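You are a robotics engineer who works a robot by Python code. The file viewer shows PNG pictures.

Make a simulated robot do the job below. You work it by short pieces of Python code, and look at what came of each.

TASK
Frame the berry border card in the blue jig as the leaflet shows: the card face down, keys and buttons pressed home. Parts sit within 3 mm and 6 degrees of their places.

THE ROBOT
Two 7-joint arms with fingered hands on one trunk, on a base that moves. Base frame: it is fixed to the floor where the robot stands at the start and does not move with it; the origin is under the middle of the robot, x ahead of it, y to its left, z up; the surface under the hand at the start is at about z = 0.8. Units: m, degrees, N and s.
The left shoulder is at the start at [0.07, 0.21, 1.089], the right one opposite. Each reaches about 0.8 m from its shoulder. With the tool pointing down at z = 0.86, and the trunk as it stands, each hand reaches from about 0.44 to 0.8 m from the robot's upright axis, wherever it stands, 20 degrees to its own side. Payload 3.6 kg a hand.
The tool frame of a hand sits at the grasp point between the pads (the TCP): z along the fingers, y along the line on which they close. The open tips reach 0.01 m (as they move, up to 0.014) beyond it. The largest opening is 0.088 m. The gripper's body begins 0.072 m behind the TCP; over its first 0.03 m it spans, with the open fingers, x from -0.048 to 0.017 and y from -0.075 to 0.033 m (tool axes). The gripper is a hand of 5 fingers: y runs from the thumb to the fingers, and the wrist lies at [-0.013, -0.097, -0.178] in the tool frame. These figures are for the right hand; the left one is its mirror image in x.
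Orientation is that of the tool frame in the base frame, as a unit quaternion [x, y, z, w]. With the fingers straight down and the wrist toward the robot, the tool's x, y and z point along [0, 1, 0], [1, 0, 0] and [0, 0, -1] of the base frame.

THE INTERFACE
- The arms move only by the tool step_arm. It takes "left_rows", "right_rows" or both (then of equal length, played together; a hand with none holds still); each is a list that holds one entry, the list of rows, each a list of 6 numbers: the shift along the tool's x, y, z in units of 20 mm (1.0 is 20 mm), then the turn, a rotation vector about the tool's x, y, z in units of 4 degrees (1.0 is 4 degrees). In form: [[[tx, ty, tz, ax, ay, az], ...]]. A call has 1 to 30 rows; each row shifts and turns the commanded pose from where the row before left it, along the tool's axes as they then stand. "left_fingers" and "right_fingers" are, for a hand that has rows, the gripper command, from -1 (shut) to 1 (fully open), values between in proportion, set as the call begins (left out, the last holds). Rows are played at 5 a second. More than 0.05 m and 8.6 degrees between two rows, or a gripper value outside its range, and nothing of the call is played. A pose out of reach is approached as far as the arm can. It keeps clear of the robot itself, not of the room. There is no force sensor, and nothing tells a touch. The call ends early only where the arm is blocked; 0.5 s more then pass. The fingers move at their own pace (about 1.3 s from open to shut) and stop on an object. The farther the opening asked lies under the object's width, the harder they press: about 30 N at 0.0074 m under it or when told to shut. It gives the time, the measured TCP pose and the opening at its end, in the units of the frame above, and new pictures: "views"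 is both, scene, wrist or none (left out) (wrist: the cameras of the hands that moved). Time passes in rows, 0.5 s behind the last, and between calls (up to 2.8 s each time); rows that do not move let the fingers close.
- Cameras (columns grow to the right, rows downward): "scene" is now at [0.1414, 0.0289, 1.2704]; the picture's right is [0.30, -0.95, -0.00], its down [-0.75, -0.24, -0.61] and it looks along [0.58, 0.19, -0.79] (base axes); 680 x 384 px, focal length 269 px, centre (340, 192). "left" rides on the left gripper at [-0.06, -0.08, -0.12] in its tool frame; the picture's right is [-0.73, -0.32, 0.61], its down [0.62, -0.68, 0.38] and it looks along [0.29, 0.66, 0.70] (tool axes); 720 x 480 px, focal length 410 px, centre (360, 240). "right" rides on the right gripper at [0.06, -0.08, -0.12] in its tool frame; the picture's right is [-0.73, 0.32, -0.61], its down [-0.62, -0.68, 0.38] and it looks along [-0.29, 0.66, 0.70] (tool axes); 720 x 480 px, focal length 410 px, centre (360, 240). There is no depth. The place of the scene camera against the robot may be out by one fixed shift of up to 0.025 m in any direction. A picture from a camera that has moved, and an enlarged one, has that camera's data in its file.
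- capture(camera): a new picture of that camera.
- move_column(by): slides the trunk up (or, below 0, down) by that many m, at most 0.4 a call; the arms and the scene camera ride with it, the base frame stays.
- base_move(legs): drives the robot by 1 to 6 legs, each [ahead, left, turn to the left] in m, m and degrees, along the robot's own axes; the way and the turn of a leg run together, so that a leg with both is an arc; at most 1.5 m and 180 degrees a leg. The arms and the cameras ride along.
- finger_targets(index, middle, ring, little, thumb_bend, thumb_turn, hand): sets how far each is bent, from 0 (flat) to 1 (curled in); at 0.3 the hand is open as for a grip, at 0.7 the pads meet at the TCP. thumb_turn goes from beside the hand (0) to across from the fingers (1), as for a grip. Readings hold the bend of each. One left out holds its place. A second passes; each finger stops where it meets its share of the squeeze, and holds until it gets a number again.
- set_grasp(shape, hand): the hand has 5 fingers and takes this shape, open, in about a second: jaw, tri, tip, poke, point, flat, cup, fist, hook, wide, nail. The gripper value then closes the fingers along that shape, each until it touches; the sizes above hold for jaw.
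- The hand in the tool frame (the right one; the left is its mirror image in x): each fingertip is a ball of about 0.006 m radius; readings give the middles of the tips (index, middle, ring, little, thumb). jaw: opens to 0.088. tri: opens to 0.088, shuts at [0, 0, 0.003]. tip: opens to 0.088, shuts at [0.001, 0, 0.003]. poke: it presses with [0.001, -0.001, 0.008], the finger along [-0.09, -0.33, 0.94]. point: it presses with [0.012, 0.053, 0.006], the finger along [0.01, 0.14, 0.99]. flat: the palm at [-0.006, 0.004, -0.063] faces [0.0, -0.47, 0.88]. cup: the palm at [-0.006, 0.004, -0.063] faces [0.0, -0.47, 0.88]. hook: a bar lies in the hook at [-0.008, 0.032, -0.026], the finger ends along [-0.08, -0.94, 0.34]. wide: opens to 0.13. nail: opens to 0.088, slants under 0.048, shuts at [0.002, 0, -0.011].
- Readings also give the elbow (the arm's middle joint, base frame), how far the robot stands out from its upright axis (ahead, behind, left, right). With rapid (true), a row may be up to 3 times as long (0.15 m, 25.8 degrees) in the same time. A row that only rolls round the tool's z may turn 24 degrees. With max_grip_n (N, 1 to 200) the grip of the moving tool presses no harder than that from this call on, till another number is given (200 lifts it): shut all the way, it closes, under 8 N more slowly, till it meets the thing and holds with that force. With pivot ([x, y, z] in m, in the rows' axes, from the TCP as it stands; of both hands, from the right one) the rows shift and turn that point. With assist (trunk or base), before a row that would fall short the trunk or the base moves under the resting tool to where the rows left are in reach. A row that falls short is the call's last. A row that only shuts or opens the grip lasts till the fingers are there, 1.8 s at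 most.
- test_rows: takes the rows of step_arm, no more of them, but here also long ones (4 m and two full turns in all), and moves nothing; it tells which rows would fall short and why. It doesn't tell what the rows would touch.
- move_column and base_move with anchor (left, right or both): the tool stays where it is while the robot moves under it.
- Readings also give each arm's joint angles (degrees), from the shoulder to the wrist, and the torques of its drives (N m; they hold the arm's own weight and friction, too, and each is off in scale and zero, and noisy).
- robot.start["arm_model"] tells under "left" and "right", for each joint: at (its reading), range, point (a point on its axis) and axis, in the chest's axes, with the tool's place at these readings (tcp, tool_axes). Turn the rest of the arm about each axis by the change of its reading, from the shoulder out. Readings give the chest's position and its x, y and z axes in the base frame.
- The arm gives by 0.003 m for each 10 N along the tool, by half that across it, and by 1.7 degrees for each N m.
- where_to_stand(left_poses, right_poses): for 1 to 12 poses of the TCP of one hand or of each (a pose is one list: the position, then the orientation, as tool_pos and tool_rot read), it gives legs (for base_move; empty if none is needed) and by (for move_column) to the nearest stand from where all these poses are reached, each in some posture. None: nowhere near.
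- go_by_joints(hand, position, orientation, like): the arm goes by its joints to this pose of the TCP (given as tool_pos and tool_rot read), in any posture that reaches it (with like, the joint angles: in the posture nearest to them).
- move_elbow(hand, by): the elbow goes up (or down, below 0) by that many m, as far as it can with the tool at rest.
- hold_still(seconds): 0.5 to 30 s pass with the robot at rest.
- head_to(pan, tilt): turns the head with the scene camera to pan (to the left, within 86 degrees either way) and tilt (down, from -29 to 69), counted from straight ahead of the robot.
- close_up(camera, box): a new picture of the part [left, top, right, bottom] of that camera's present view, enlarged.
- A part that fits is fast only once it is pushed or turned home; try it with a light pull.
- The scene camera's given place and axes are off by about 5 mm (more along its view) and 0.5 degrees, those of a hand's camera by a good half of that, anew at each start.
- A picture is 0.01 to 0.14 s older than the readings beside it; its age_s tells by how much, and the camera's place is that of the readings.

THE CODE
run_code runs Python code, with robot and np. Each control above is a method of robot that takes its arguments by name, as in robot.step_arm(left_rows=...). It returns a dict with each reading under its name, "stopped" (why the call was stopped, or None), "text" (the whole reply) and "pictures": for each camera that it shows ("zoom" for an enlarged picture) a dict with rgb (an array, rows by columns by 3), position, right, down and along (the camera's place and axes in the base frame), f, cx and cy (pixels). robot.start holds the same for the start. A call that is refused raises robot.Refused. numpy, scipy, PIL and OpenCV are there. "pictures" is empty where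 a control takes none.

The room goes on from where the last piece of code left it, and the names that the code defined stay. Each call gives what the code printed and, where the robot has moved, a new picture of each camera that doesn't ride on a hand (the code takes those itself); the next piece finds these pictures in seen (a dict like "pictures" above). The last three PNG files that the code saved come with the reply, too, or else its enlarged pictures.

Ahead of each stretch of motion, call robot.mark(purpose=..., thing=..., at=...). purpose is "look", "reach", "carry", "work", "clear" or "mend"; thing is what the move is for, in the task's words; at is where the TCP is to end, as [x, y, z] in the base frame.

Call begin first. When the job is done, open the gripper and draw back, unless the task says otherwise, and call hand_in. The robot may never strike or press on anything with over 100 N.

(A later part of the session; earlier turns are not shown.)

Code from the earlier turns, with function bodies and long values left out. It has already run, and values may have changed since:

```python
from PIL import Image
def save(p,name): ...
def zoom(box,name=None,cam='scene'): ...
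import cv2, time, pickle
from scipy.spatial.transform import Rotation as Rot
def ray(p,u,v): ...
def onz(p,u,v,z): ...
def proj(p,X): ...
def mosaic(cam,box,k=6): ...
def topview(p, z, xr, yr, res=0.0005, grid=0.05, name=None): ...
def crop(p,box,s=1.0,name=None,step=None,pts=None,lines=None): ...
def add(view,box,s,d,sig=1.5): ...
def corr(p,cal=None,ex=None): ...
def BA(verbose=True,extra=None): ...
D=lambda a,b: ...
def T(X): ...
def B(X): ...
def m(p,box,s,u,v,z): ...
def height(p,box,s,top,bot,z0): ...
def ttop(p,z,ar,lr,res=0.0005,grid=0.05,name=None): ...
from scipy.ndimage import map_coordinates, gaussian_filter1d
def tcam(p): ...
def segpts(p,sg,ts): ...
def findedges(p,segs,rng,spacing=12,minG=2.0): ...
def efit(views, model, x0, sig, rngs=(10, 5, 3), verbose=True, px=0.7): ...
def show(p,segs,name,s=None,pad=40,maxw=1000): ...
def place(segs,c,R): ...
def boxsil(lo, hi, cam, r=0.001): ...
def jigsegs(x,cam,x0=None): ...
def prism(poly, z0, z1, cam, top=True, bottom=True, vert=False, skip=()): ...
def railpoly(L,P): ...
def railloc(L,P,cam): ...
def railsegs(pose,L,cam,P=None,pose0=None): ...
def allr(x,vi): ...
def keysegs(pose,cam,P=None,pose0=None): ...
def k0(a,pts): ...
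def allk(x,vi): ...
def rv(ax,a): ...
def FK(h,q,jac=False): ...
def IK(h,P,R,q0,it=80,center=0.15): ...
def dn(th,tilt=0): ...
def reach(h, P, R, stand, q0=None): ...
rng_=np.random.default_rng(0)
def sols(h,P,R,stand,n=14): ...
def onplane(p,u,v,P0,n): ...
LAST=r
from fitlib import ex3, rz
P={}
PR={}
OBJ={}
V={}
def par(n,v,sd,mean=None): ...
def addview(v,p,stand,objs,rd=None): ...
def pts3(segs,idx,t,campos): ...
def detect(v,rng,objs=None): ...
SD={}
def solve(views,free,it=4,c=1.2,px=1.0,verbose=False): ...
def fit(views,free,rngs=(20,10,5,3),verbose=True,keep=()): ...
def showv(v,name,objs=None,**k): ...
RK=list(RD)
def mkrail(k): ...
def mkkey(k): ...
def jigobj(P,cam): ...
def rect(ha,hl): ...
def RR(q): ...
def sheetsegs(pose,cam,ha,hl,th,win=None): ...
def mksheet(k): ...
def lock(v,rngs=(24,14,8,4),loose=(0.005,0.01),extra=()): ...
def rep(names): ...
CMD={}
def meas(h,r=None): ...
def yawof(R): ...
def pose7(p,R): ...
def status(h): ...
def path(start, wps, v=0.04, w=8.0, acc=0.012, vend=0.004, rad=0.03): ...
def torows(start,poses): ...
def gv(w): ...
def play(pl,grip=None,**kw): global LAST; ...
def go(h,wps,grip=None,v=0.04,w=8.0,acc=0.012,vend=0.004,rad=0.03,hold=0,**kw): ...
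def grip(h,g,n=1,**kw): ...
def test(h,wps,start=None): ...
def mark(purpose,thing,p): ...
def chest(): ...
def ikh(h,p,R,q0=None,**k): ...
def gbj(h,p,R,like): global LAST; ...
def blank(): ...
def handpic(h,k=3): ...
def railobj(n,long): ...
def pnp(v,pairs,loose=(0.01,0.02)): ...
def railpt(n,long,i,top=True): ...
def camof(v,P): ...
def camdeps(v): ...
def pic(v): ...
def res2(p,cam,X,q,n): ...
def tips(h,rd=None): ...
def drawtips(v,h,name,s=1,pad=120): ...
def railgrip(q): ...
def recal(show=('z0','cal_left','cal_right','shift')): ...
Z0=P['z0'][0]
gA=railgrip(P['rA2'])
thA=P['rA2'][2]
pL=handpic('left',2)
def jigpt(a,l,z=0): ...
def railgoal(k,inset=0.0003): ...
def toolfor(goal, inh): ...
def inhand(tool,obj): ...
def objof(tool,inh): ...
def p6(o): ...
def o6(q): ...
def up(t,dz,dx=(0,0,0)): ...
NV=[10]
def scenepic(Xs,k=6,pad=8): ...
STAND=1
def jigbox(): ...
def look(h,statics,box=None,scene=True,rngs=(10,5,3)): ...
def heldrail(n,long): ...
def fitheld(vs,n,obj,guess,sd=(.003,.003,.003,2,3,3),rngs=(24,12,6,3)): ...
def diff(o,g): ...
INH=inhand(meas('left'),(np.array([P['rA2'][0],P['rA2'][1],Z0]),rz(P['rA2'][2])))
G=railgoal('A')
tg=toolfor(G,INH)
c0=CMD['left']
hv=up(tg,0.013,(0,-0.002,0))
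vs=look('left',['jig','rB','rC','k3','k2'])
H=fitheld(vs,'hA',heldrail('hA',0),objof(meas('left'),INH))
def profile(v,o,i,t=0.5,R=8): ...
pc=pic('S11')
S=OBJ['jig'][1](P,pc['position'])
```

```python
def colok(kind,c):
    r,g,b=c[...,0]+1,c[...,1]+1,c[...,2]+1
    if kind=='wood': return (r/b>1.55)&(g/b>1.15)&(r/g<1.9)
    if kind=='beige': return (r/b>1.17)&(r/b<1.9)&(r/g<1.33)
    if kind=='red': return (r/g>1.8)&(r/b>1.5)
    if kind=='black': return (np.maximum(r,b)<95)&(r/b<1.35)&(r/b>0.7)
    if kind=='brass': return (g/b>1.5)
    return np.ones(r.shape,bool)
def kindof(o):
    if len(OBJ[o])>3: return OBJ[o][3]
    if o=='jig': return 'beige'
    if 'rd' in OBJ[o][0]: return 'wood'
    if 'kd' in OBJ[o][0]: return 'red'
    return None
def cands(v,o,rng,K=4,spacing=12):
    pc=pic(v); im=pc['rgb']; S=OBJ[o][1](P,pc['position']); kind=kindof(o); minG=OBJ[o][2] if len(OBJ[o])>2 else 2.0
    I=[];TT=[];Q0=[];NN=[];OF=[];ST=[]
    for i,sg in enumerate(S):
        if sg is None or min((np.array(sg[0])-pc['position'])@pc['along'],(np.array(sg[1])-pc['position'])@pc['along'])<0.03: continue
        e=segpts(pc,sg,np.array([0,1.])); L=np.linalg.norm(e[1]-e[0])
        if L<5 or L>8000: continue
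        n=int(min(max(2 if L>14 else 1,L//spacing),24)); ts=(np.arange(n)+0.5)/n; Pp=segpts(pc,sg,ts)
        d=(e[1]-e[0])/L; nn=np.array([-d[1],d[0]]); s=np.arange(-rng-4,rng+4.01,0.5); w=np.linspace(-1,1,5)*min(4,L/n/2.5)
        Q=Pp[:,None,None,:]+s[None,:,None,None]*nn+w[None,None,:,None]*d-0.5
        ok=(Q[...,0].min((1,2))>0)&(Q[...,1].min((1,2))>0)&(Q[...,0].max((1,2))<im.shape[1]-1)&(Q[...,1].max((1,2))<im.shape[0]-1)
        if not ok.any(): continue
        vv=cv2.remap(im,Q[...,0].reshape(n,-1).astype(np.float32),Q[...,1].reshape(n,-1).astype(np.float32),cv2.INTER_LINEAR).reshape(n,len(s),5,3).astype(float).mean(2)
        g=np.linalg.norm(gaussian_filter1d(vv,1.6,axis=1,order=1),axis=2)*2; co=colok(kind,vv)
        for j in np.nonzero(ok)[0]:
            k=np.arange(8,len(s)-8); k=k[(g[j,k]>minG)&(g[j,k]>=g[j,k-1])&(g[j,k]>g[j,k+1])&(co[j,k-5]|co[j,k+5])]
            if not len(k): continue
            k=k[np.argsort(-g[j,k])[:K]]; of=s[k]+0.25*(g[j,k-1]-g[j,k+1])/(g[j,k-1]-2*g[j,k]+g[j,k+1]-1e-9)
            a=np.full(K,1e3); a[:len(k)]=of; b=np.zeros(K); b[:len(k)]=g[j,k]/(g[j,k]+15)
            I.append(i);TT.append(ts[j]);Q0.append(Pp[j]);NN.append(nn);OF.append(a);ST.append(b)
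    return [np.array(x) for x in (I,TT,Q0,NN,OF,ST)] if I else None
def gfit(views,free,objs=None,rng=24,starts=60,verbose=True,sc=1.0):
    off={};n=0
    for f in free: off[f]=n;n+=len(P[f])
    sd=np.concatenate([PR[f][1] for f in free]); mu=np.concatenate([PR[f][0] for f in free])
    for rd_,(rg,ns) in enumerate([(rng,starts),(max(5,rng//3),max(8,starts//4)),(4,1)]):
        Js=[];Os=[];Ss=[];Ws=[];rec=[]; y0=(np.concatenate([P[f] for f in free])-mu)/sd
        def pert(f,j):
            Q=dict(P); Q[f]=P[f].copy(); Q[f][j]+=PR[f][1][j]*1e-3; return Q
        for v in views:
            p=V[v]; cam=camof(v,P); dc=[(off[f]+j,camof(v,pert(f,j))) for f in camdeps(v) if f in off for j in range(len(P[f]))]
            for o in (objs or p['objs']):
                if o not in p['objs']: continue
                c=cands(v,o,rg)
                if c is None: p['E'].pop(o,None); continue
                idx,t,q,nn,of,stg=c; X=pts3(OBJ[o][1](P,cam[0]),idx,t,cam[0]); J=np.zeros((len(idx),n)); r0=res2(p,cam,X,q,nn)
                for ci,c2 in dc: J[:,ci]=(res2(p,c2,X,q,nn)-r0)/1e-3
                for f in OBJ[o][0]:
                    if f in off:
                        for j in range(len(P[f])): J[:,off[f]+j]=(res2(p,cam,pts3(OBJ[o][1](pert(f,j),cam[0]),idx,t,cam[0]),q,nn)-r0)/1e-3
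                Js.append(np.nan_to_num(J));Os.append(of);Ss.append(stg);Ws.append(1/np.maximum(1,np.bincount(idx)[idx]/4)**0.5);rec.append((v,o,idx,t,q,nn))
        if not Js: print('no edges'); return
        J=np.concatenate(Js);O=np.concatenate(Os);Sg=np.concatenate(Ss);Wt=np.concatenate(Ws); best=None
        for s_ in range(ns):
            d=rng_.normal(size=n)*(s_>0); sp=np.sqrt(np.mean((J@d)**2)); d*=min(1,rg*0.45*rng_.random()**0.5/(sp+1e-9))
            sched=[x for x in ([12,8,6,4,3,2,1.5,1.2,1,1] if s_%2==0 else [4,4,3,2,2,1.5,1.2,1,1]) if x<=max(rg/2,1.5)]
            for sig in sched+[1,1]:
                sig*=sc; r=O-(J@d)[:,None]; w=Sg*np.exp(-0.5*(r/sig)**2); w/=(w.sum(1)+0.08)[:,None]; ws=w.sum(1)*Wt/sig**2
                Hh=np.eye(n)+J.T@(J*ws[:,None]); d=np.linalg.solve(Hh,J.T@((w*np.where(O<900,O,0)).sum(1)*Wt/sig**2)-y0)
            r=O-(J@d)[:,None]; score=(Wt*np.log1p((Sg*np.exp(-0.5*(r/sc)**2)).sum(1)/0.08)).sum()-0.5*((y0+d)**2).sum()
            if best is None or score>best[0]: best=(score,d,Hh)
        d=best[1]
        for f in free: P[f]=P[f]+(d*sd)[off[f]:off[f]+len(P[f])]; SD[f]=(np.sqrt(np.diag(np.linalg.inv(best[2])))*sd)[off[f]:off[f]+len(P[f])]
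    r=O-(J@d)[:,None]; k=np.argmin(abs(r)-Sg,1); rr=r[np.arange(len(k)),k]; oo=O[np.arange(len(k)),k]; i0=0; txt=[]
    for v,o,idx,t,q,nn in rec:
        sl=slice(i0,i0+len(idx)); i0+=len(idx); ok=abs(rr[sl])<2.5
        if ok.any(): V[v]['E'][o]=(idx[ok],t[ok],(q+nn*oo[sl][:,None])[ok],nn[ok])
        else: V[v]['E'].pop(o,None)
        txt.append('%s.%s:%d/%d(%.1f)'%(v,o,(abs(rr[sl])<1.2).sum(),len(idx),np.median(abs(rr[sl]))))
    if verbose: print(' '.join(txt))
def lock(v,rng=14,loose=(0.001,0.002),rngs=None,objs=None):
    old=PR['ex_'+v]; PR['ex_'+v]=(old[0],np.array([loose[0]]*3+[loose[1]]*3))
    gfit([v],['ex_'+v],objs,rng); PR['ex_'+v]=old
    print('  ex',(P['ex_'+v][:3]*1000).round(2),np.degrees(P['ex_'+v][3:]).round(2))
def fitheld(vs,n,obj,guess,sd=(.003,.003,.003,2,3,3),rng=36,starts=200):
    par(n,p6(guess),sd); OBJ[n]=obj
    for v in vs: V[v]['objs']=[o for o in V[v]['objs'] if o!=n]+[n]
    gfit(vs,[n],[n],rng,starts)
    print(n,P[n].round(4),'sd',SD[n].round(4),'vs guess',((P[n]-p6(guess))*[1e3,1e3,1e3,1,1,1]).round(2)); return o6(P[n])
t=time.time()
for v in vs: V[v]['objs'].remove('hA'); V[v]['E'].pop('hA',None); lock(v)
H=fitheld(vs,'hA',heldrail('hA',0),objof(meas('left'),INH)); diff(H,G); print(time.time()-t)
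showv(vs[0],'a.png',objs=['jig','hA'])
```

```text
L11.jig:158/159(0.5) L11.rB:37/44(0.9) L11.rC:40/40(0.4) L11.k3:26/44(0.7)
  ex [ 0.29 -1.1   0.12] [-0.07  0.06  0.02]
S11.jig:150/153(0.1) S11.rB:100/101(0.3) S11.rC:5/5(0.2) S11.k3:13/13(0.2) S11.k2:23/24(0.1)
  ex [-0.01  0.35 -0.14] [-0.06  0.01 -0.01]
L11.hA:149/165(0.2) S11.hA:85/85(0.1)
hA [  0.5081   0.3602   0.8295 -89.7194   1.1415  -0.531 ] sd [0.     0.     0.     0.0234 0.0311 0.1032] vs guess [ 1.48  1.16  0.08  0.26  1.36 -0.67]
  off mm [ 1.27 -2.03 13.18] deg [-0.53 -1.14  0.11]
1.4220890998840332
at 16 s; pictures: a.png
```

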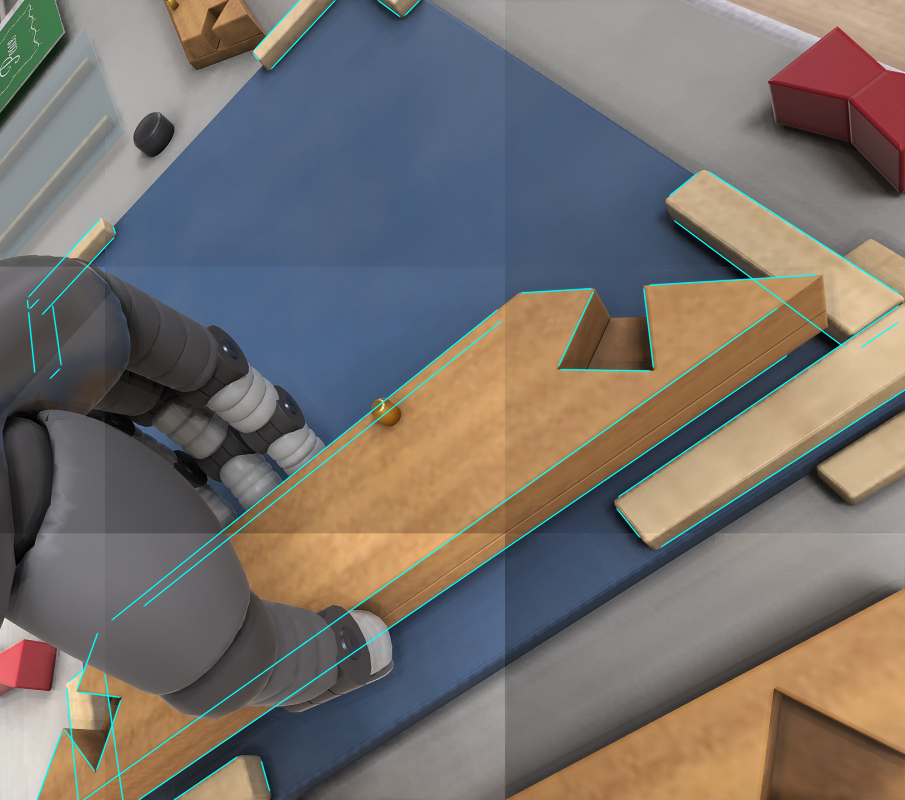

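```python
for v in V:
    if v!='tmp': PR['ex_'+v]=(np.zeros(6),np.array([0.0003 if V[v]['cam']=='scene' else 0.0006]*3+[0.0015]*3))
recal(('z0','cal_left','cal_right','shift','jig','jd','rd','rl','hA')); Z0=P['z0'][0]
def vtool(v,h):
    # tool pose in the model's frame, as locked by this hand picture
    p,R=meas(h,V[v]['rd']); e=P['ex_'+v]; c=V[v]['p0']; Re=ex3(e[3:]); p=c+e[:3]+Re@(p-c); R=Re@R
    g=P['g%d'%V[v]['stand']]; o=V[v]['org']; Rg=ex3(g[3:]); return o+Rg@(p-o)+g[:3],Rg@R
def servo(h,H,goal):
    # command that takes the held part from H (seen now) to goal
    c=CMD[h]; dR=goal[1]@H[1].T; return goal[0]+dR@(c[0]-H[0]),dR@c[1]
H=o6(P['hA']); G=railgoal('A'); diff(H,G)
INH=inhand(meas('left'),H)
t1=servo('left',H,up(G,0.0095,(0,-0.0008,0)))
go('left',[t1],v=0.01)
diff(objof(meas('left'),INH),G)
vs=look('left',['jig','rB','rC','k3','k2'])
H=fitheld(vs,'hA2',heldrail('hA2',0),objof(meas('left'),INH),rng=16); diff(H,G); blank()
```

```text
z0 [0.8081] sd [0.0015]
cal_left [2.24 0.28 0.96] [-0.084  0.214 -0.075] sd [1.   0.79 1.15] [0.083 0.064 0.093]
cal_right [-0.61  1.23 -7.41] [ 0.056 -0.09  -0.169] sd [1.22 1.04 1.32] [0.111 0.098 0.114]
shift [ 0.0056 -0.0108 -0.0003] sd [0.0012 0.0012 0.0047]
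jig [0.5071 0.2365 0.0707] sd [0.0007 0.0007 0.1249]
jd [0.1037 0.1258 0.0081 0.0155 0.0105 0.0506 0.0007] sd [0.0002 0.0003 0.0001 0.0001 0.     0.0001 0.0001]
rd [0.0362 0.0423 0.0178 0.0059 0.0313 0.0044 0.0085 0.0175] sd [0.0001 0.0001 0.0001 0.0001 0.0001 0.     0.     0.    ]
rl [0.2064 0.2509] sd [0.0004 0.0005]
hA [  0.5082   0.3603   0.8295 -89.8092   1.132   -0.4174] sd [0.0006 0.0006 0.0015 0.1281 0.0425 0.1062]
  off mm [ 1.3  -2.05 13.26] deg [-0.41 -1.13  0.12]
left t 17.2 pos [0.5062 0.341  0.8418] yaw -90.26 err mm [ 0.1 -1.2 -1.5] deg [ 0.07  0.08 -0.03] w 0.0306 q [82.5, 47.5, -91.4, 93.1, 114.2, -59.6, -53.9] stopped None
  off mm [ 0.34 -0.77  7.96] deg [-0.07 -0.14  0.12]
L12.jig:164/167(0.4) L12.rB:46/46(0.4) L12.rC:34/35(0.3) L12.k3:30/47(0.8)
  ex [ 0.31 -0.65 -0.1 ] [-0.11  0.01 -0.01]
S12.jig:152/154(0.1) S12.rB:97/97(0.3) S12.rC:5/5(0.3) S12.k3:13/13(0.2) S12.k2:23/24(0.1)
  ex [ 0.01  0.27 -0.13] [-0.05  0.01 -0.01]
L12.hA2:156/162(0.1) S12.hA2:85/85(0.1)
hA2 [  0.506    0.3622   0.8265 -88.9841  -0.0344   1.1527] sd [0.     0.     0.     0.0242 0.0315 0.0957] vs guess [-1.21  0.66  2.26  0.82 -0.17  1.22]
  off mm [-0.87 -0.11 10.22] deg [1.15 0.05 0.95]
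at 17 s; pictures: scene
```

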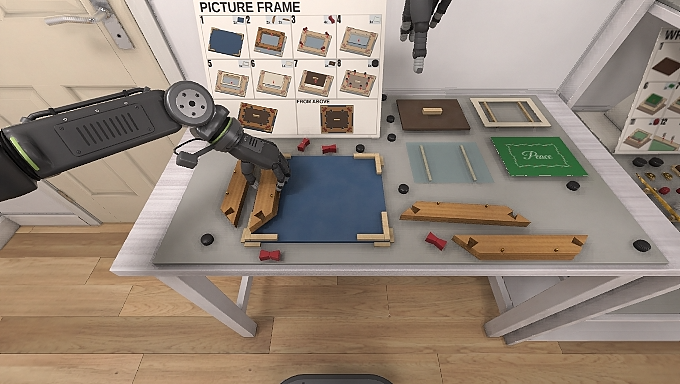

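```python
for v in('L11','L12'):
    rd=V[v]['rd']; print(rd['left_fingertips'],rd['left_bend'],rd['left_width'],rd['left_joint torques'],rd['chest position'])
a=crop(V['L11'],[700,500,2160,1440],0.6); b=crop(V['L12'],[700,500,2160,1440],0.6)
Image.fromarray(np.concatenate([a,b],0)).save('a.png')
```

```text
[[-0.0053, 0.0199, 0.0043], [0.0095, 0.0209, 0.0033], [0.0229, 0.0198, -0.0009], [0.0357, 0.0158, -0.0096], [-0.0007, -0.0256, 0.003]] [0.57, 0.57, 0.57, 0.63, 0.55, 1.0] 0.0285 [13.05, 0.36, 6.6, -0.02, 0.33, 0.32, -0.05] [-0.0417, 0.2014, 1.0912]
[[-0.0053, 0.0199, 0.0043], [0.0092, 0.0204, 0.0044], [0.0229, 0.0198, -0.0009], [0.0357, 0.0158, -0.0096], [-0.0007, -0.0256, 0.003]] [0.57, 0.57, 0.58, 0.63, 0.55, 1.0] 0.0306 [13.23, 0.12, 6.41, -0.21, 0.35, 0.26, 0.0] [-0.0417, 0.2014, 1.0912]
at 17 s; pictures: a.png
```

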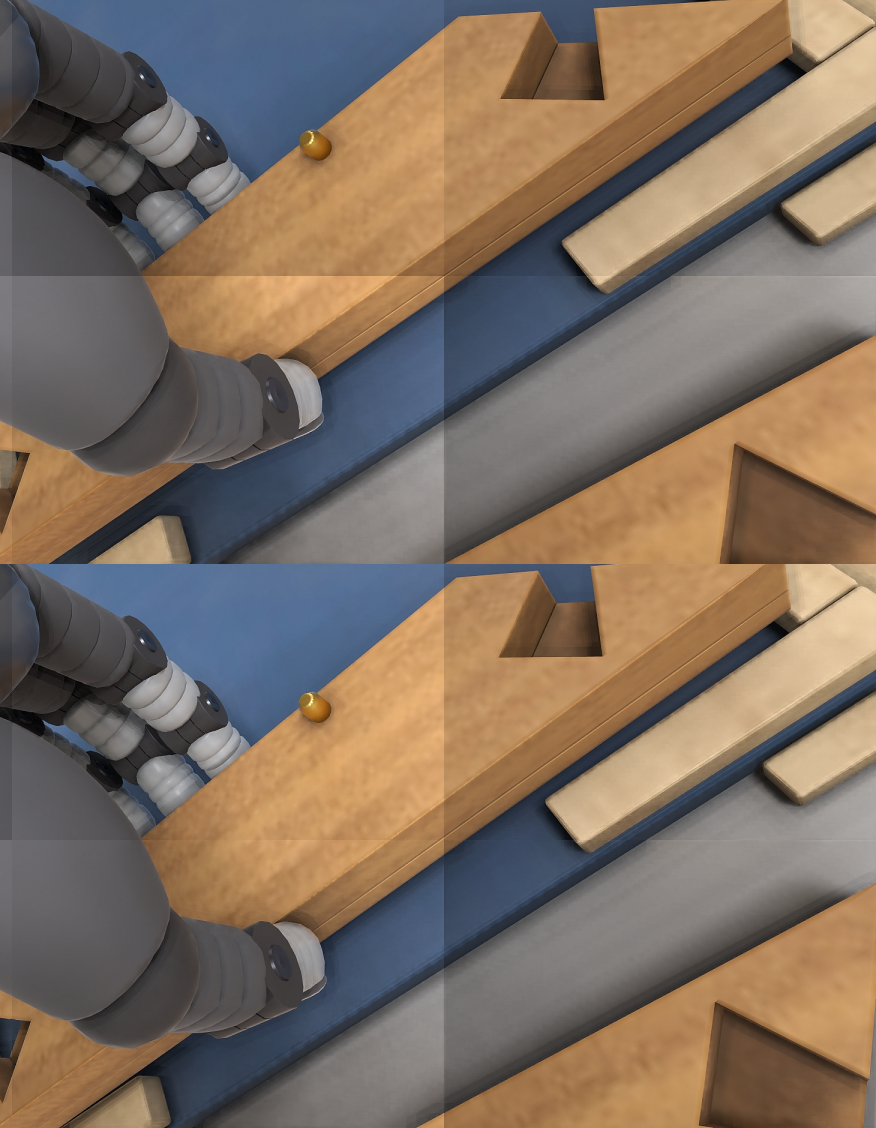

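```python
r=robot.capture(camera='left'); print(r.keys(), r['text'][:300]); print(r['pictures']['left']['position'],B(V['L12']['p0']))
vs=look('left',['jig','rB','rC','k3','k2'])
H=fitheld(vs,'hA3',heldrail('hA3',0),H,rng=16); diff(H,G)
showv(vs[0],'a.png',objs=['jig','hA3'])
pc=pic(vs[1]); showv(vs[1],'b.png',objs=['hA3'],maxw=900)
```

```text
dict_keys(['stopped', 'text', 'taken', 'pictures']) taken
[0.3425 0.5096 0.9646] [0.3425 0.5096 0.9646]
L13.jig:164/167(0.4) L13.rB:46/46(0.4) L13.rC:34/35(0.3) L13.k3:30/47(0.8)
  ex [ 0.31 -0.65 -0.1 ] [-0.11  0.01 -0.01]
S13.jig:152/154(0.1) S13.rB:97/97(0.3) S13.rC:5/5(0.3) S13.k3:13/13(0.2) S13.k2:23/24(0.1)
  ex [ 0.01  0.29 -0.13] [-0.05  0.01 -0.01]
L13.hA3:154/162(0.2) S13.hA3:85/85(0.1)
hA3 [  0.506    0.3622   0.8265 -88.9852  -0.0389   1.1712] sd [0.     0.     0.     0.0242 0.0315 0.0984] vs guess [-0.    0.01 -0.   -0.   -0.    0.02]
  off mm [-0.87 -0.1  10.22] deg [1.17 0.05 0.94]
at 17 s; pictures: a.png, b.png
```

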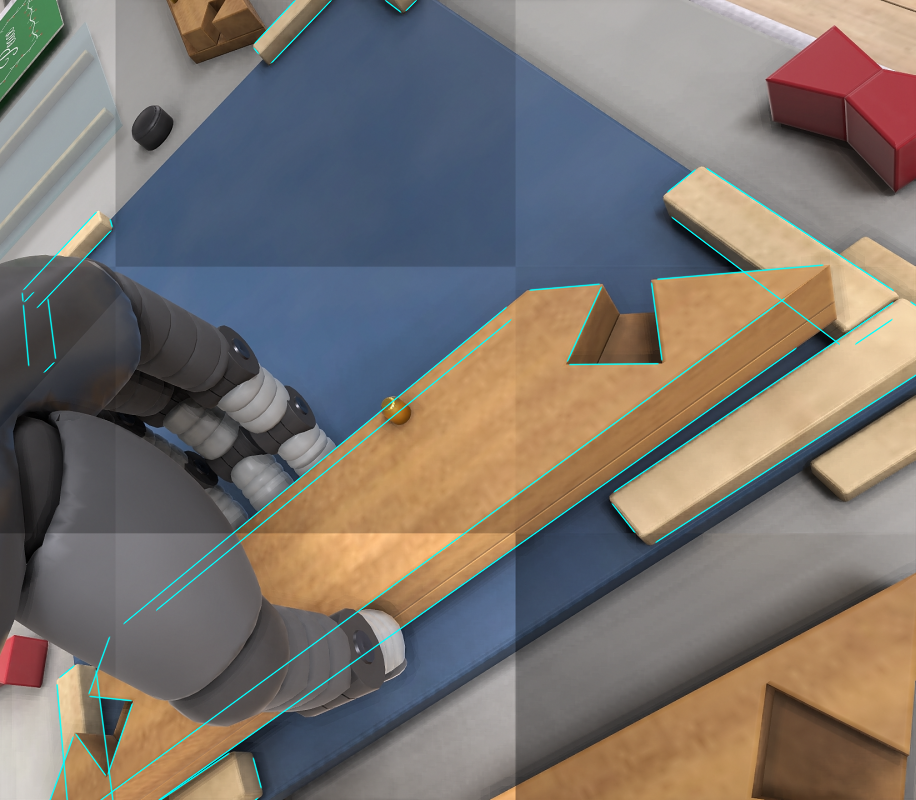

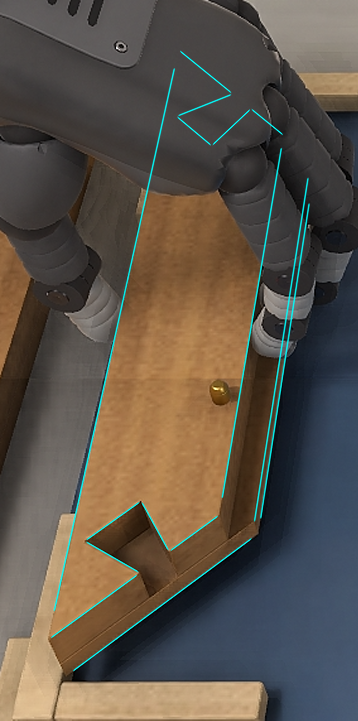

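```python
INH=inhand(meas('left'),H)
t1=servo('left',H,up(G,0.0095,(0,-0.001,0))); t2=servo('left',H,up(G,0.003,(0,-0.001,0)))
go('left',[t1,t2],v=0.004,w=1,vend=0.002,rad=0.001)
diff(objof(meas('left'),INH),G); print(LAST['left_fingertips'])
vs=look('left',['jig','rB','rC','k3','k2'])
H=fitheld(vs,'hA4',heldrail('hA4',0),objof(meas('left'),INH),rng=24); diff(H,G); showv(vs[0],'a.png',objs=['jig','hA4'],maxw=800)
```

```text
left t 18.7 pos [0.506  0.3419 0.8369] yaw -91.18 err mm [-0.6  0.3  0.4] deg [ 0.33  0.24 -0.01] w 0.0307 q [81.0, 47.2, -90.7, 91.9, 115.2, -59.6, -56.5] stopped None
  off mm [-0.75  0.62  4.98] deg [0.25 0.16 0.03]
[[-0.0053, 0.0199, 0.0043], [0.0092, 0.0204, 0.0044], [0.0234, 0.02, 0.0014], [0.0357, 0.0158, -0.0096], [-0.0012, -0.0249, 0.0017]]
L14.jig:160/162(0.5) L14.rB:50/50(0.4) L14.rC:38/39(0.4) L14.k3:30/49(0.7)
  ex [-0.53 -0.9  -0.21] [-0.05 -0.08 -0.01]
S14.jig:150/156(0.2) S14.rB:93/93(0.3) S14.rC:5/5(0.3) S14.k3:13/13(0.2) S14.k2:23/24(0.1)
  ex [-0.04  0.32 -0.04] [-0.05  0.01 -0.01]
L14.hA4:149/153(0.2) S14.hA4:83/85(0.1)
hA4 [  0.5071   0.362    0.8214 -89.0129   2.9246   3.0758] sd [0.     0.     0.     0.0261 0.0331 0.111 ] vs guess [ 0.97 -0.99  0.19  0.89  3.08  2.82]
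  off mm [ 0.22 -0.37  5.17] deg [ 3.1  -2.9   0.92]
at 19 s; pictures: scene, a.png
```

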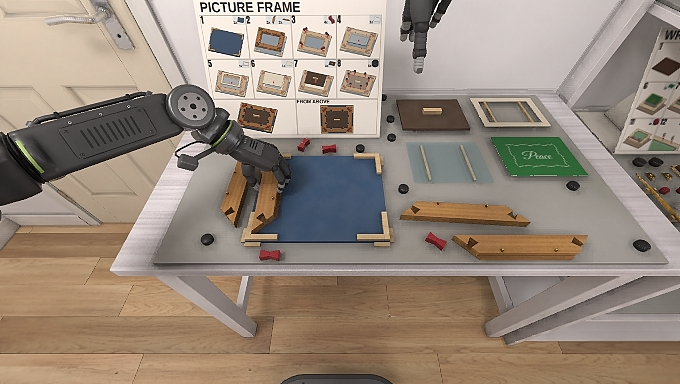

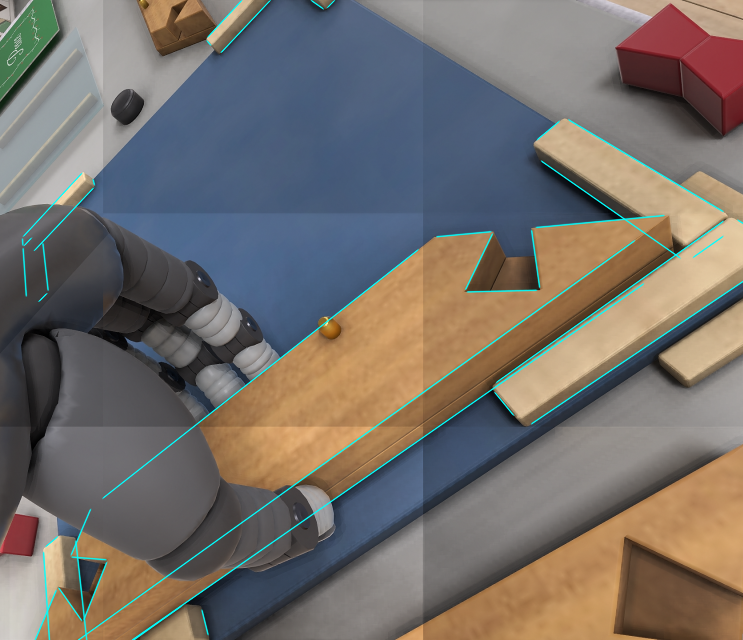

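```python
c0=CMD['left']
go('left',[up(c0,0,(0,-0.003,0)),up(c0,-0.0052,(0,-0.003,0))],v=0.003,vend=0.002,rad=0.001)
print(LAST['left_fingertips'])
vs=look('left',['jig','rB','rC','k3','k2'])
g_=(H[0]+[0,-0.003,-0.005],rz(-89)); H=fitheld(vs,'hA5',heldrail('hA5',0),g_,rng=36); diff(H,G); showv(vs[0],'a.png',objs=['jig','hA5'],maxw=800)
```

```text
left t 19.9 pos [0.5067 0.3377 0.833 ] yaw -91.17 err mm [ 0.2 -0.9  1.7] deg [-0.01  0.28 -0.  ] w 0.0286 q [80.5, 46.8, -90.7, 91.7, 114.9, -59.0, -56.5] stopped None
[[-0.0053, 0.0199, 0.0043], [0.0091, 0.0204, 0.0033], [0.0232, 0.0206, -0.0002], [0.0357, 0.0158, -0.0096], [0.001, -0.0245, 0.0029]]
L15.jig:151/153(0.4) L15.rB:43/43(0.5) L15.rC:34/36(0.4) L15.k3:27/41(0.7)
  ex [-1.13 -1.3  -0.03] [-0.09 -0.03 -0.03]
S15.jig:154/164(0.2) S15.rB:95/95(0.4) S15.rC:5/5(0.3) S15.k3:13/13(0.3) S15.k2:23/24(0.1)
  ex [-0.04  0.06 -0.16] [-0.03 -0.    0.  ]
L15.hA5:152/164(0.2) S15.hA5:82/82(0.1)
hA5 [  0.5064   0.3578   0.816  -89.093    0.0013  -0.1204] sd [0.     0.     0.     0.0248 0.0314 0.0949] vs guess [-0.72 -1.2  -0.4  -0.09  0.   -0.12]
  off mm [-0.5  -4.57 -0.24] deg [-0.12 -0.    0.84]
at 20 s; pictures: scene, a.png
```

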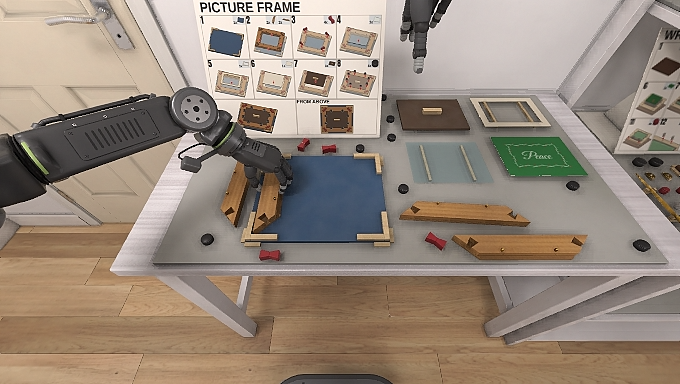

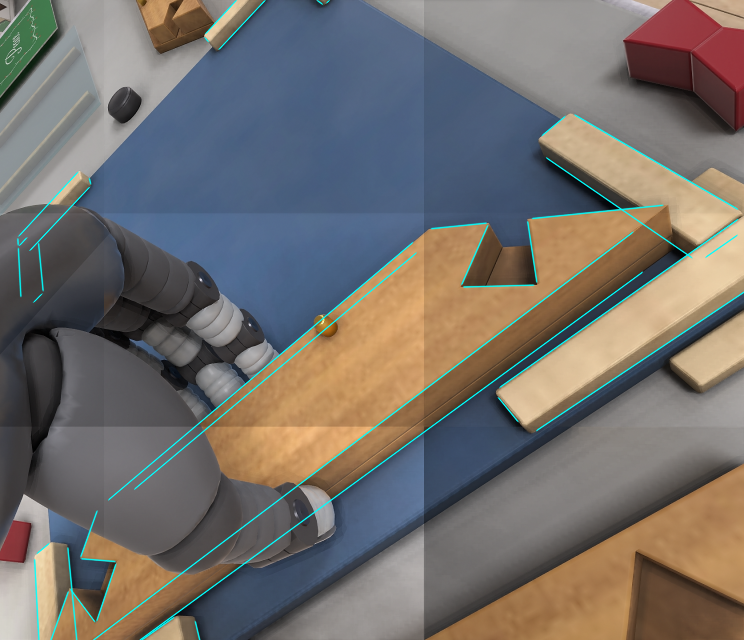

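```python
c0=CMD['left']
mark('work','left short rail',c0[0]+[0,0.0055,0])
go('left',[(c0[0]+[0.0003,0.0058,0.001],rz(-0.5)@c0[1])],v=0.003,vend=0.002)
mark('clear','left short rail',c0[0]+[0,0.0055,0.04])
grip('left',gv(0.052))
gB=railgrip(P['rB']); thB=P['rB'][2]-180
mark('reach','right short rail',gB+[0,0,Z0+0.017])
c0=CMD['left']
go('left',[up(c0,0.035),(gB+[0,0,Z0+0.058],dn(thB)),(gB+[0,0,Z0+0.042],dn(thB))],v=0.025,rad=0.015)
vs=look('left',['jig','rB','rC','k3','k2'])
H=fitheld(vs,'pA',heldrail('pA',0),G,rng=16); diff(H,G); showv(vs[0],'a.png',objs=['jig','pA','rB'],maxw=800); print(LAST['left_fingertips'])
```

```text
left t 21.0 pos [0.5053 0.3426 0.8332] yaw -91.74 err mm [-1.5 -1.8  0.9] deg [-0.21 -0.28 -0.07] w 0.0298 q [80.2, 47.5, -90.4, 91.8, 115.0, -59.4, -57.9] stopped None
left t 22.5 pos [0.5069 0.3441 0.8317] yaw -91.63 err mm [ 0.  -0.3 -0.6] deg [-0.08 -0.18  0.04] w 0.0516 q [80.2, 47.5, -90.4, 91.8, 114.9, -59.3, -57.8] stopped None
left t 24.4 pos [0.5267 0.4147 0.8497] yaw -91.07 err mm [-0.4 -1.  -0.4] deg [-0.13 -0.1   0.13] w 0.0516 q [82.3, 52.5, -88.8, 85.1, 119.6, -67.1, -67.3] stopped None
L16.jig:136/139(0.2) L16.rB:162/163(0.2) L16.rC:2/2(0.5) L16.k3:0/1(3.1)
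  ex [-0.34  0.19 -0.44] [-0.04 -0.04 -0.  ]
S16.jig:169/175(0.1) S16.rB:91/99(0.3) S16.rC:6/6(0.4) S16.k3:13/13(0.3) S16.k2:23/24(0.1)
  ex [-0.06  0.1  -0.11] [-0.04 -0.   -0.01]
L16.pA:83/89(0.2) S16.pA:135/136(0.1)
pA [  0.5069   0.3623   0.816  -89.9145  -0.0693  -0.2156] sd [0.     0.0001 0.0001 0.0424 0.0492 0.1446] vs guess [ 0.   -0.05 -0.26  0.01 -0.07 -0.22]
  off mm [ 0.   -0.05 -0.26] deg [-0.22  0.07  0.01]
[[-0.0046, 0.0311, 0.0039], [0.0098, 0.0325, 0.0027], [0.0228, 0.0324, -0.0009], [0.0358, 0.0339, -0.0093], [0.0, -0.033, 0.0017]]
at 24 s; pictures: scene, a.png
```

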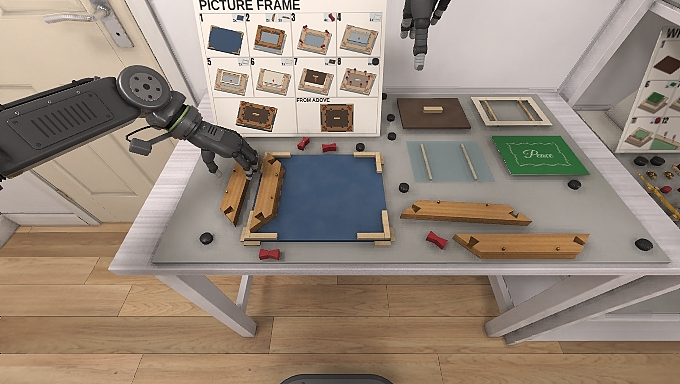

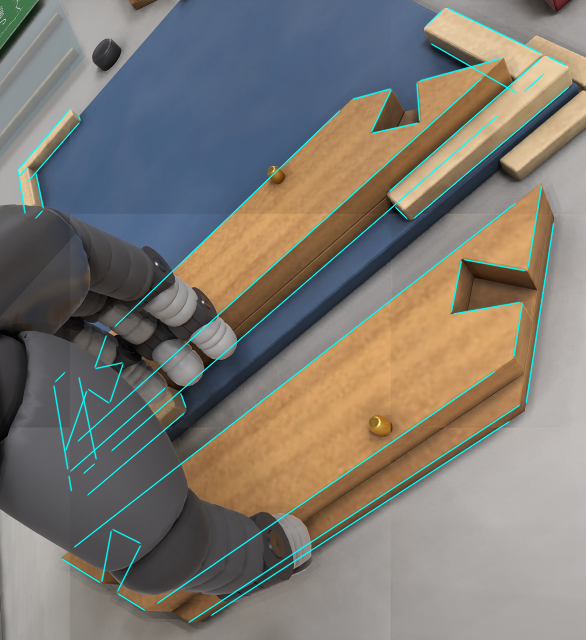

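```python
go('left',[(gB+[0.0005,0.0005,Z0+0.0172],dn(thB))],v=0.015)
grip('left',gv(0.030),max_grip_n=20); print(LAST['left_fingertips'])
INH=inhand(meas('left'),(np.array([P['rB'][0],P['rB'][1],Z0]),rz(P['rB'][2])))
G=railgoal('B'); tg=toolfor(G,INH); print(G[0],tg[0])
mark('carry','right short rail',tg[0])
c0=CMD['left']; hv=up(tg,0.014,(0,0.004,0))
go('left',[up(c0,0.055),up(hv,0.033,(0,0.1,0)),up(hv,0.02),(hv[0],hv[1],0.010)],v=0.035,hold=1)
vs=look('left',['jig','pA','rC','k4','k2'],box=jigbox()+[[0.4,0,0.81]])
H=fitheld(vs,'hB',heldrail('hB',0),objof(meas('left'),INH)); diff(H,G)
showv(vs[0],'a.png',objs=['jig','hB'],maxw=800)
```

```text
left t 25.6 pos [0.5282 0.4148 0.8251] yaw -91.07 err mm [ 0.6 -1.3 -0.2] deg [-0.11  0.01  0.13] w 0.0516 q [79.7, 51.7, -90.0, 83.4, 119.4, -64.6, -70.0] stopped None
left t 27.1 pos [0.5282 0.4148 0.8251] yaw -91.18 err mm [ 0.6 -1.3 -0.2] deg [-0.13 -0.1   0.01] w 0.0302 q [79.7, 51.7, -90.0, 83.4, 119.4, -64.6, -70.0] stopped None
[[-0.005, 0.0221, 0.0037], [0.0089, 0.0209, 0.003], [0.0229, 0.0212, -0.0004], [0.0361, 0.0181, -0.0104], [-0.0007, -0.0223, 0.0018]]
[0.5072 0.1107 0.8163] [0.5083 0.1279 0.8332]
left t 31.6 pos [0.5076 0.1315 0.8465] yaw -90.26 err mm [-0.7 -0.4 -0.7] deg [-0.09  0.24 -0.34] w 0.0315 q [85.9, 17.2, -94.9, 82.5, 106.0, -50.4, -32.6] stopped None
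L17.jig:79/83(0.1) L17.rC:127/152(0.5) L17.k4:20/40(1.0)
  ex [-1.39 -2.05  0.54] [-0.19 -0.2   0.05]
S17.jig:125/134(0.2) S17.pA:134/137(0.2) S17.rC:47/50(0.4) S17.k4:30/30(0.2) S17.k2:9/10(0.2)
  ex [-0.12  0.09 -0.11] [-0.02  0.   -0.01]
L17.hB:187/189(0.4) S17.hB:79/93(0.3)
hB [ 0.5081  0.1129  0.8289 91.6946 -2.1046  0.3948] sd [0.     0.     0.0001 0.0301 0.0438 0.1128] vs guess [ 1.81 -1.28 -0.63  1.96 -2.35  0.31]
  off mm [ 0.9   2.26 12.69] deg [-0.36 -2.11  1.62]
at 32 s; pictures: scene, a.png
```

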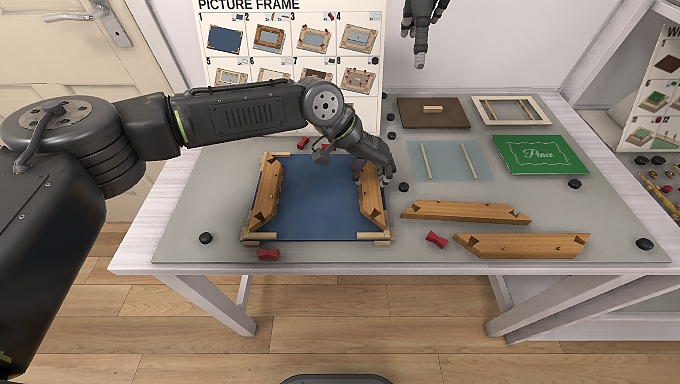

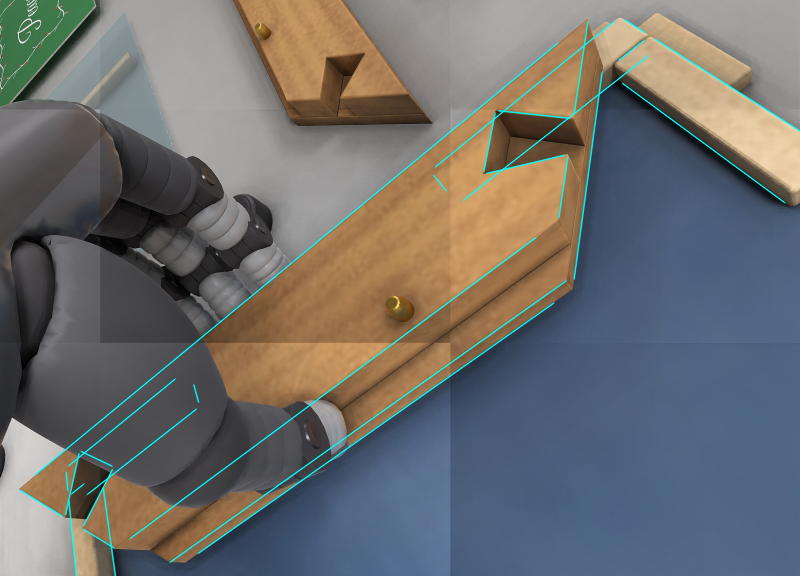

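```python
def tilt(o,rx,ry,rz_=0): return o[0],ex3(np.radians([rx,ry,rz_]))@o[1]
t0=servo('left',H,tilt(up(G,0.0128,(0.0007,0.0045,0)),0,-2))
t1=servo('left',H,tilt(up(G,0.008,(0.0005,0.0045,0)),0,-2)); t2=servo('left',H,up(G,0.0,(-0.0005,0.0045,0)))
go('left',[t0,t1,t2],v=0.004,w=1.2,vend=0.002,rad=0.001)
vs=look('left',['jig','pA','rC','k4','k2'],box=jigbox()+[[0.4,0,0.81]],rngs=None)
H=fitheld(vs,'hB2',heldrail('hB2',0),up(G,0,(0,0.0045,0))); diff(H,G)
showv(vs[0],'a.png',objs=['jig','hB2'],maxw=700)
```

```text
left t 33.3 pos [0.5085 0.133  0.8352] yaw -91.64 err mm [ 0.3 -1.   0.6] deg [-0.02 -0.07 -0.1 ] w 0.0305 q [83.9, 16.3, -94.1, 79.6, 107.7, -52.5, -36.4] stopped None
L18.jig:101/110(0.2) L18.rC:98/147(0.6) L18.k4:17/34(1.0)
  ex [-0.67 -1.8   0.56] [-0.09 -0.04 -0.07]
S18.jig:127/132(0.2) S18.pA:132/137(0.2) S18.rC:46/50(0.4) S18.k4:30/30(0.2) S18.k2:9/11(0.2)
  ex [-0.01 -0.17 -0.13] [-0.01  0.   -0.01]
L18.hB2:184/190(0.4) S18.hB2:86/91(0.2)
hB2 [ 0.5073  0.116   0.8163 90.01    0.0085  0.5012] sd [0.     0.     0.0001 0.0288 0.0436 0.1135] vs guess [ 0.04  0.81  0.01 -0.06  0.01  0.5 ]
  off mm [0.04 5.31 0.01] deg [-0.5   0.01 -0.06]
at 33 s; pictures: scene, a.png
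```

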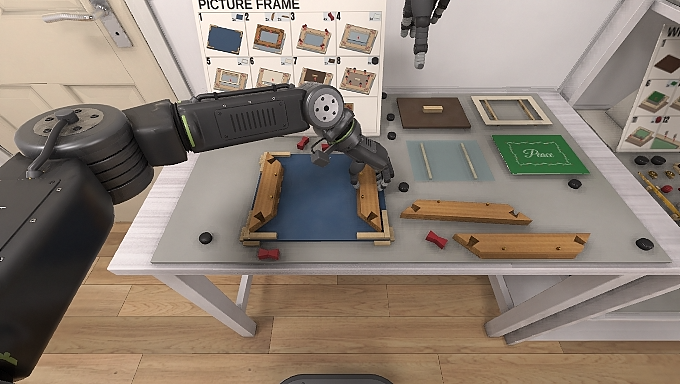

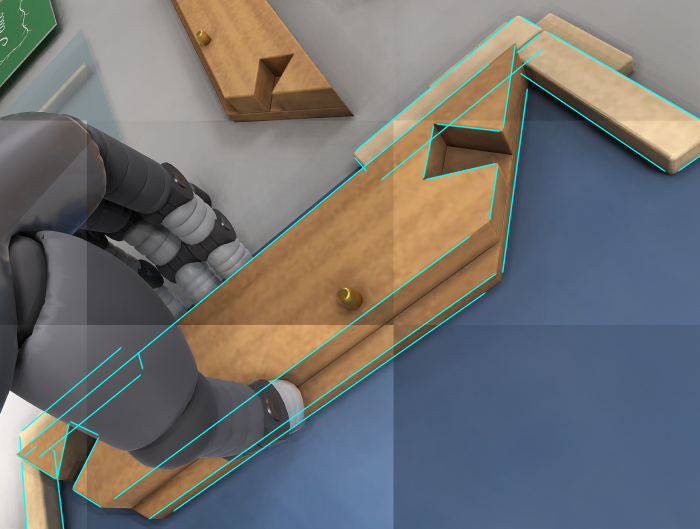

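```python
c0=CMD['left']
mark('work','right short rail',c0[0]+[0,-0.006,0])
go('left',[(c0[0]+[0,-0.0066,0.0003],c0[1])],v=0.003,vend=0.002)
mark('clear','right short rail',[0.47,0.42,0.93])
grip('left',gv(0.052))
gD=railgrip(P['rD']); thD=P['rD'][2]-180; gC=railgrip(P['rC']); thC=P['rC'][2]
CMD['right']=meas('right'); print(gD,thD,gC,thC)
for p_,th in [(gD+[0,0,0.86],thD),(gD+[0,0,0.825],thD),((0.593,0.236,0.86),0),((0.593,0.236,0.833),0),(gC+[0,0,0.825],thC),((0.421,0.236,0.86),0),((0.421,0.236,0.833),0)]:
    q,e,mg,el=ikh('right',p_,dn(th),[85,50,-100,120,-135,62,-95]); print(np.array(p_).round(3),q.round(0),round(e*1000,1),round(mg),el.round(2))
test('right',[(gD+[0.02,0.03,0.90],dn(thD)),(gD+[0,0,0.825],dn(thD)),(gD+[0,0,0.88],dn(thD)),((0.593,0.236,0.87),dn(0)),((0.593,0.236,0.833),dn(0)),((0.593,0.236,0.87),dn(0)),(gC+[0,0,0.87],dn(thC)),(gC+[0,0,0.825],dn(thC)),(gC+[0,0,0.87],dn(thC)),((0.421,0.236,0.87),dn(0)),((0.421,0.236,0.833),dn(0))])
test('left',[up(CMD['left'],0.05),((0.47,0.42,0.93),dn(-60))])
```

```text
left t 34.5 pos [0.5081 0.1283 0.8347] yaw -91.64 err mm [-0.1  0.9 -0.2] deg [-0.02 -0.07 -0.1 ] w 0.0317 q [83.9, 15.3, -94.1, 78.8, 107.6, -52.6, -36.1] stopped None
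left t 35.9 pos [0.508  0.1266 0.8359] yaw -91.64 err mm [-0.1 -0.9  1. ] deg [-0.02 -0.07 -0.1 ] w 0.0513 q [83.9, 15.2, -94.0, 78.8, 107.6, -52.6, -36.1] stopped None
[ 0.3816 -0.1459  0.    ] 0.07388265456776821 [ 0.4542 -0.053   0.    ] -3.8535282051604476
[ 0.382 -0.146  0.86 ] [  57.  102.  -72.  139. -126.   49. -127.] 0.0 5 [ 0.05 -0.31  1.11]
[ 0.382 -0.146  0.825] [  55.  100.  -78.  137. -135.   46. -122.] 0.0 7 [ 0.06 -0.31  1.1 ]
[0.593 0.236 0.86 ] [ 101.    9. -114.   84. -116.   62.  -93.] 0.0 19 [ 0.38 -0.03  1.13]
[0.593 0.236 0.833] [  98.    9. -114.   83. -119.   61.  -91.] 0.0 20 [ 0.38 -0.02  1.11]
[ 0.454 -0.053  0.825] [  77.   73.  -94.  131. -139.   67. -106.] 0.0 13 [ 0.19 -0.29  1.06]
[0.421 0.236 0.86 ] [ 119.    5. -124.  121. -117.   67.  -55.] 0.0 14 [ 0.35 -0.01  1.22]
[0.421 0.236 0.833] [ 114.    3. -125.  120. -121.   67.  -52.] 0.0 14 [ 0.36 -0.    1.2 ]
right hand would fall short: row 4, 5, 6, 7 (row 4: the arm would meet the other arm; short by 0.095 m and 0.0 degrees; another posture of the arm reaches the last pose; with assist the robot looks for a place from which the rows are in reach)
right fingertips at the last pose, as now bent (base frame): [[0.404, 0.341, 0.832], [0.408, 0.328, 0.831], [0.411, 0.314, 0.834], [0.412, 0.301, 0.85], [0.308, 0.314, 0.833]]
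every row is in reach
left fingertips at the last pose, as now bent (base frame): [[0.382, 0.488, 0.927], [0.392, 0.497, 0.927], [0.402, 0.507, 0.93], [0.413, 0.514, 0.94], [0.341, 0.539, 0.927]]
at 36 s; pictures: scene
```

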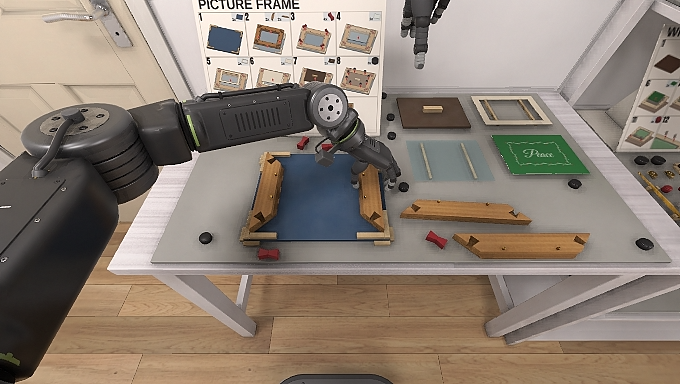

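```python
mark('reach','far long rail',gD+[0,0,Z0+0.017])
pl=path(CMD['left'],[up(CMD['left'],0.06),((0.47,0.45,0.92),dn(-60))],v=0.04)
pr=path(CMD['right'],[(gD+[0.02,0.03,0.92],dn(thD)),(gD+[0,0,Z0+0.05],dn(thD))],v=0.04,rad=0.04)
play({'left':pl,'right':pr},{'right':gv(0.054)})
print(LAST['right_fingertips'])
vs=look([],['jig','pA','rC','rD','k1','k2','k3','k4'],box=jigbox()+[[0.36,-0.28,0.81]])
H=fitheld(vs,'pB',heldrail('pB',0),G,rng=12,sd=(.002,.002,.0002,1,.1,.1)); diff(H,G)
addview('R19',handpic('right'),1,['rC','rD','sp','sc','k4']); lock('R19',rng=40,loose=(0.003,0.005)); showv('R19','a.png',maxw=1000)
```

```text
left t 39.6 pos [0.4703 0.4492 0.9194] yaw -60.08 err mm [ 0.3 -0.8 -0.6] deg [ 0.08  0.24 -0.08] w 0.0516 q [96.0, 72.9, -94.4, 112.2, 107.3, -56.6, -25.7] stopped None
right t 39.6 pos [ 0.3814 -0.1445  0.8581] yaw -0.25 err mm [-0.2  1.4 -0. ] deg [ 0.25  0.05 -0.32] w 0.0569 q [116.8, 104.9, -124.7, 139.1, -125.3, 60.5, -136.6] stopped None
[[0.0054, 0.0338, 0.0039], [-0.0096, 0.0333, 0.0034], [-0.0228, 0.0336, 0.0002], [-0.0365, 0.0345, -0.01], [-0.0001, -0.033, 0.0029]]
S19.jig:150/156(0.1) S19.pA:136/136(0.1) S19.rC:112/124(0.3) S19.rD:120/123(0.3) S19.k1:18/18(0.3) S19.k2:23/24(0.1) S19.k3:33/33(0.1) S19.k4:30/30(0.3)
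  ex [-0.19  0.1  -0.02] [-0.03  0.   -0.01]
S19.pB:119/133(0.3)
pB [ 0.507   0.1105  0.8162 90.0322  0.0103  0.0511] sd [0.0002 0.0001 0.0002 0.0578 0.0711 0.0967] vs guess [-0.26 -0.11 -0.06 -0.04  0.01  0.05]
  off mm [-0.26 -0.11 -0.06] deg [-0.05  0.01 -0.04]
R19.rC:78/80(0.4) R19.rD:184/190(0.4) R19.sp:51/51(0.4) R19.sc:35/38(0.3) R19.k4:9/20(1.5)
  ex [ 0.28  2.02 -1.99] [-0.11 -0.14 -0.01]
at 40 s; pictures: scene, a.png
```

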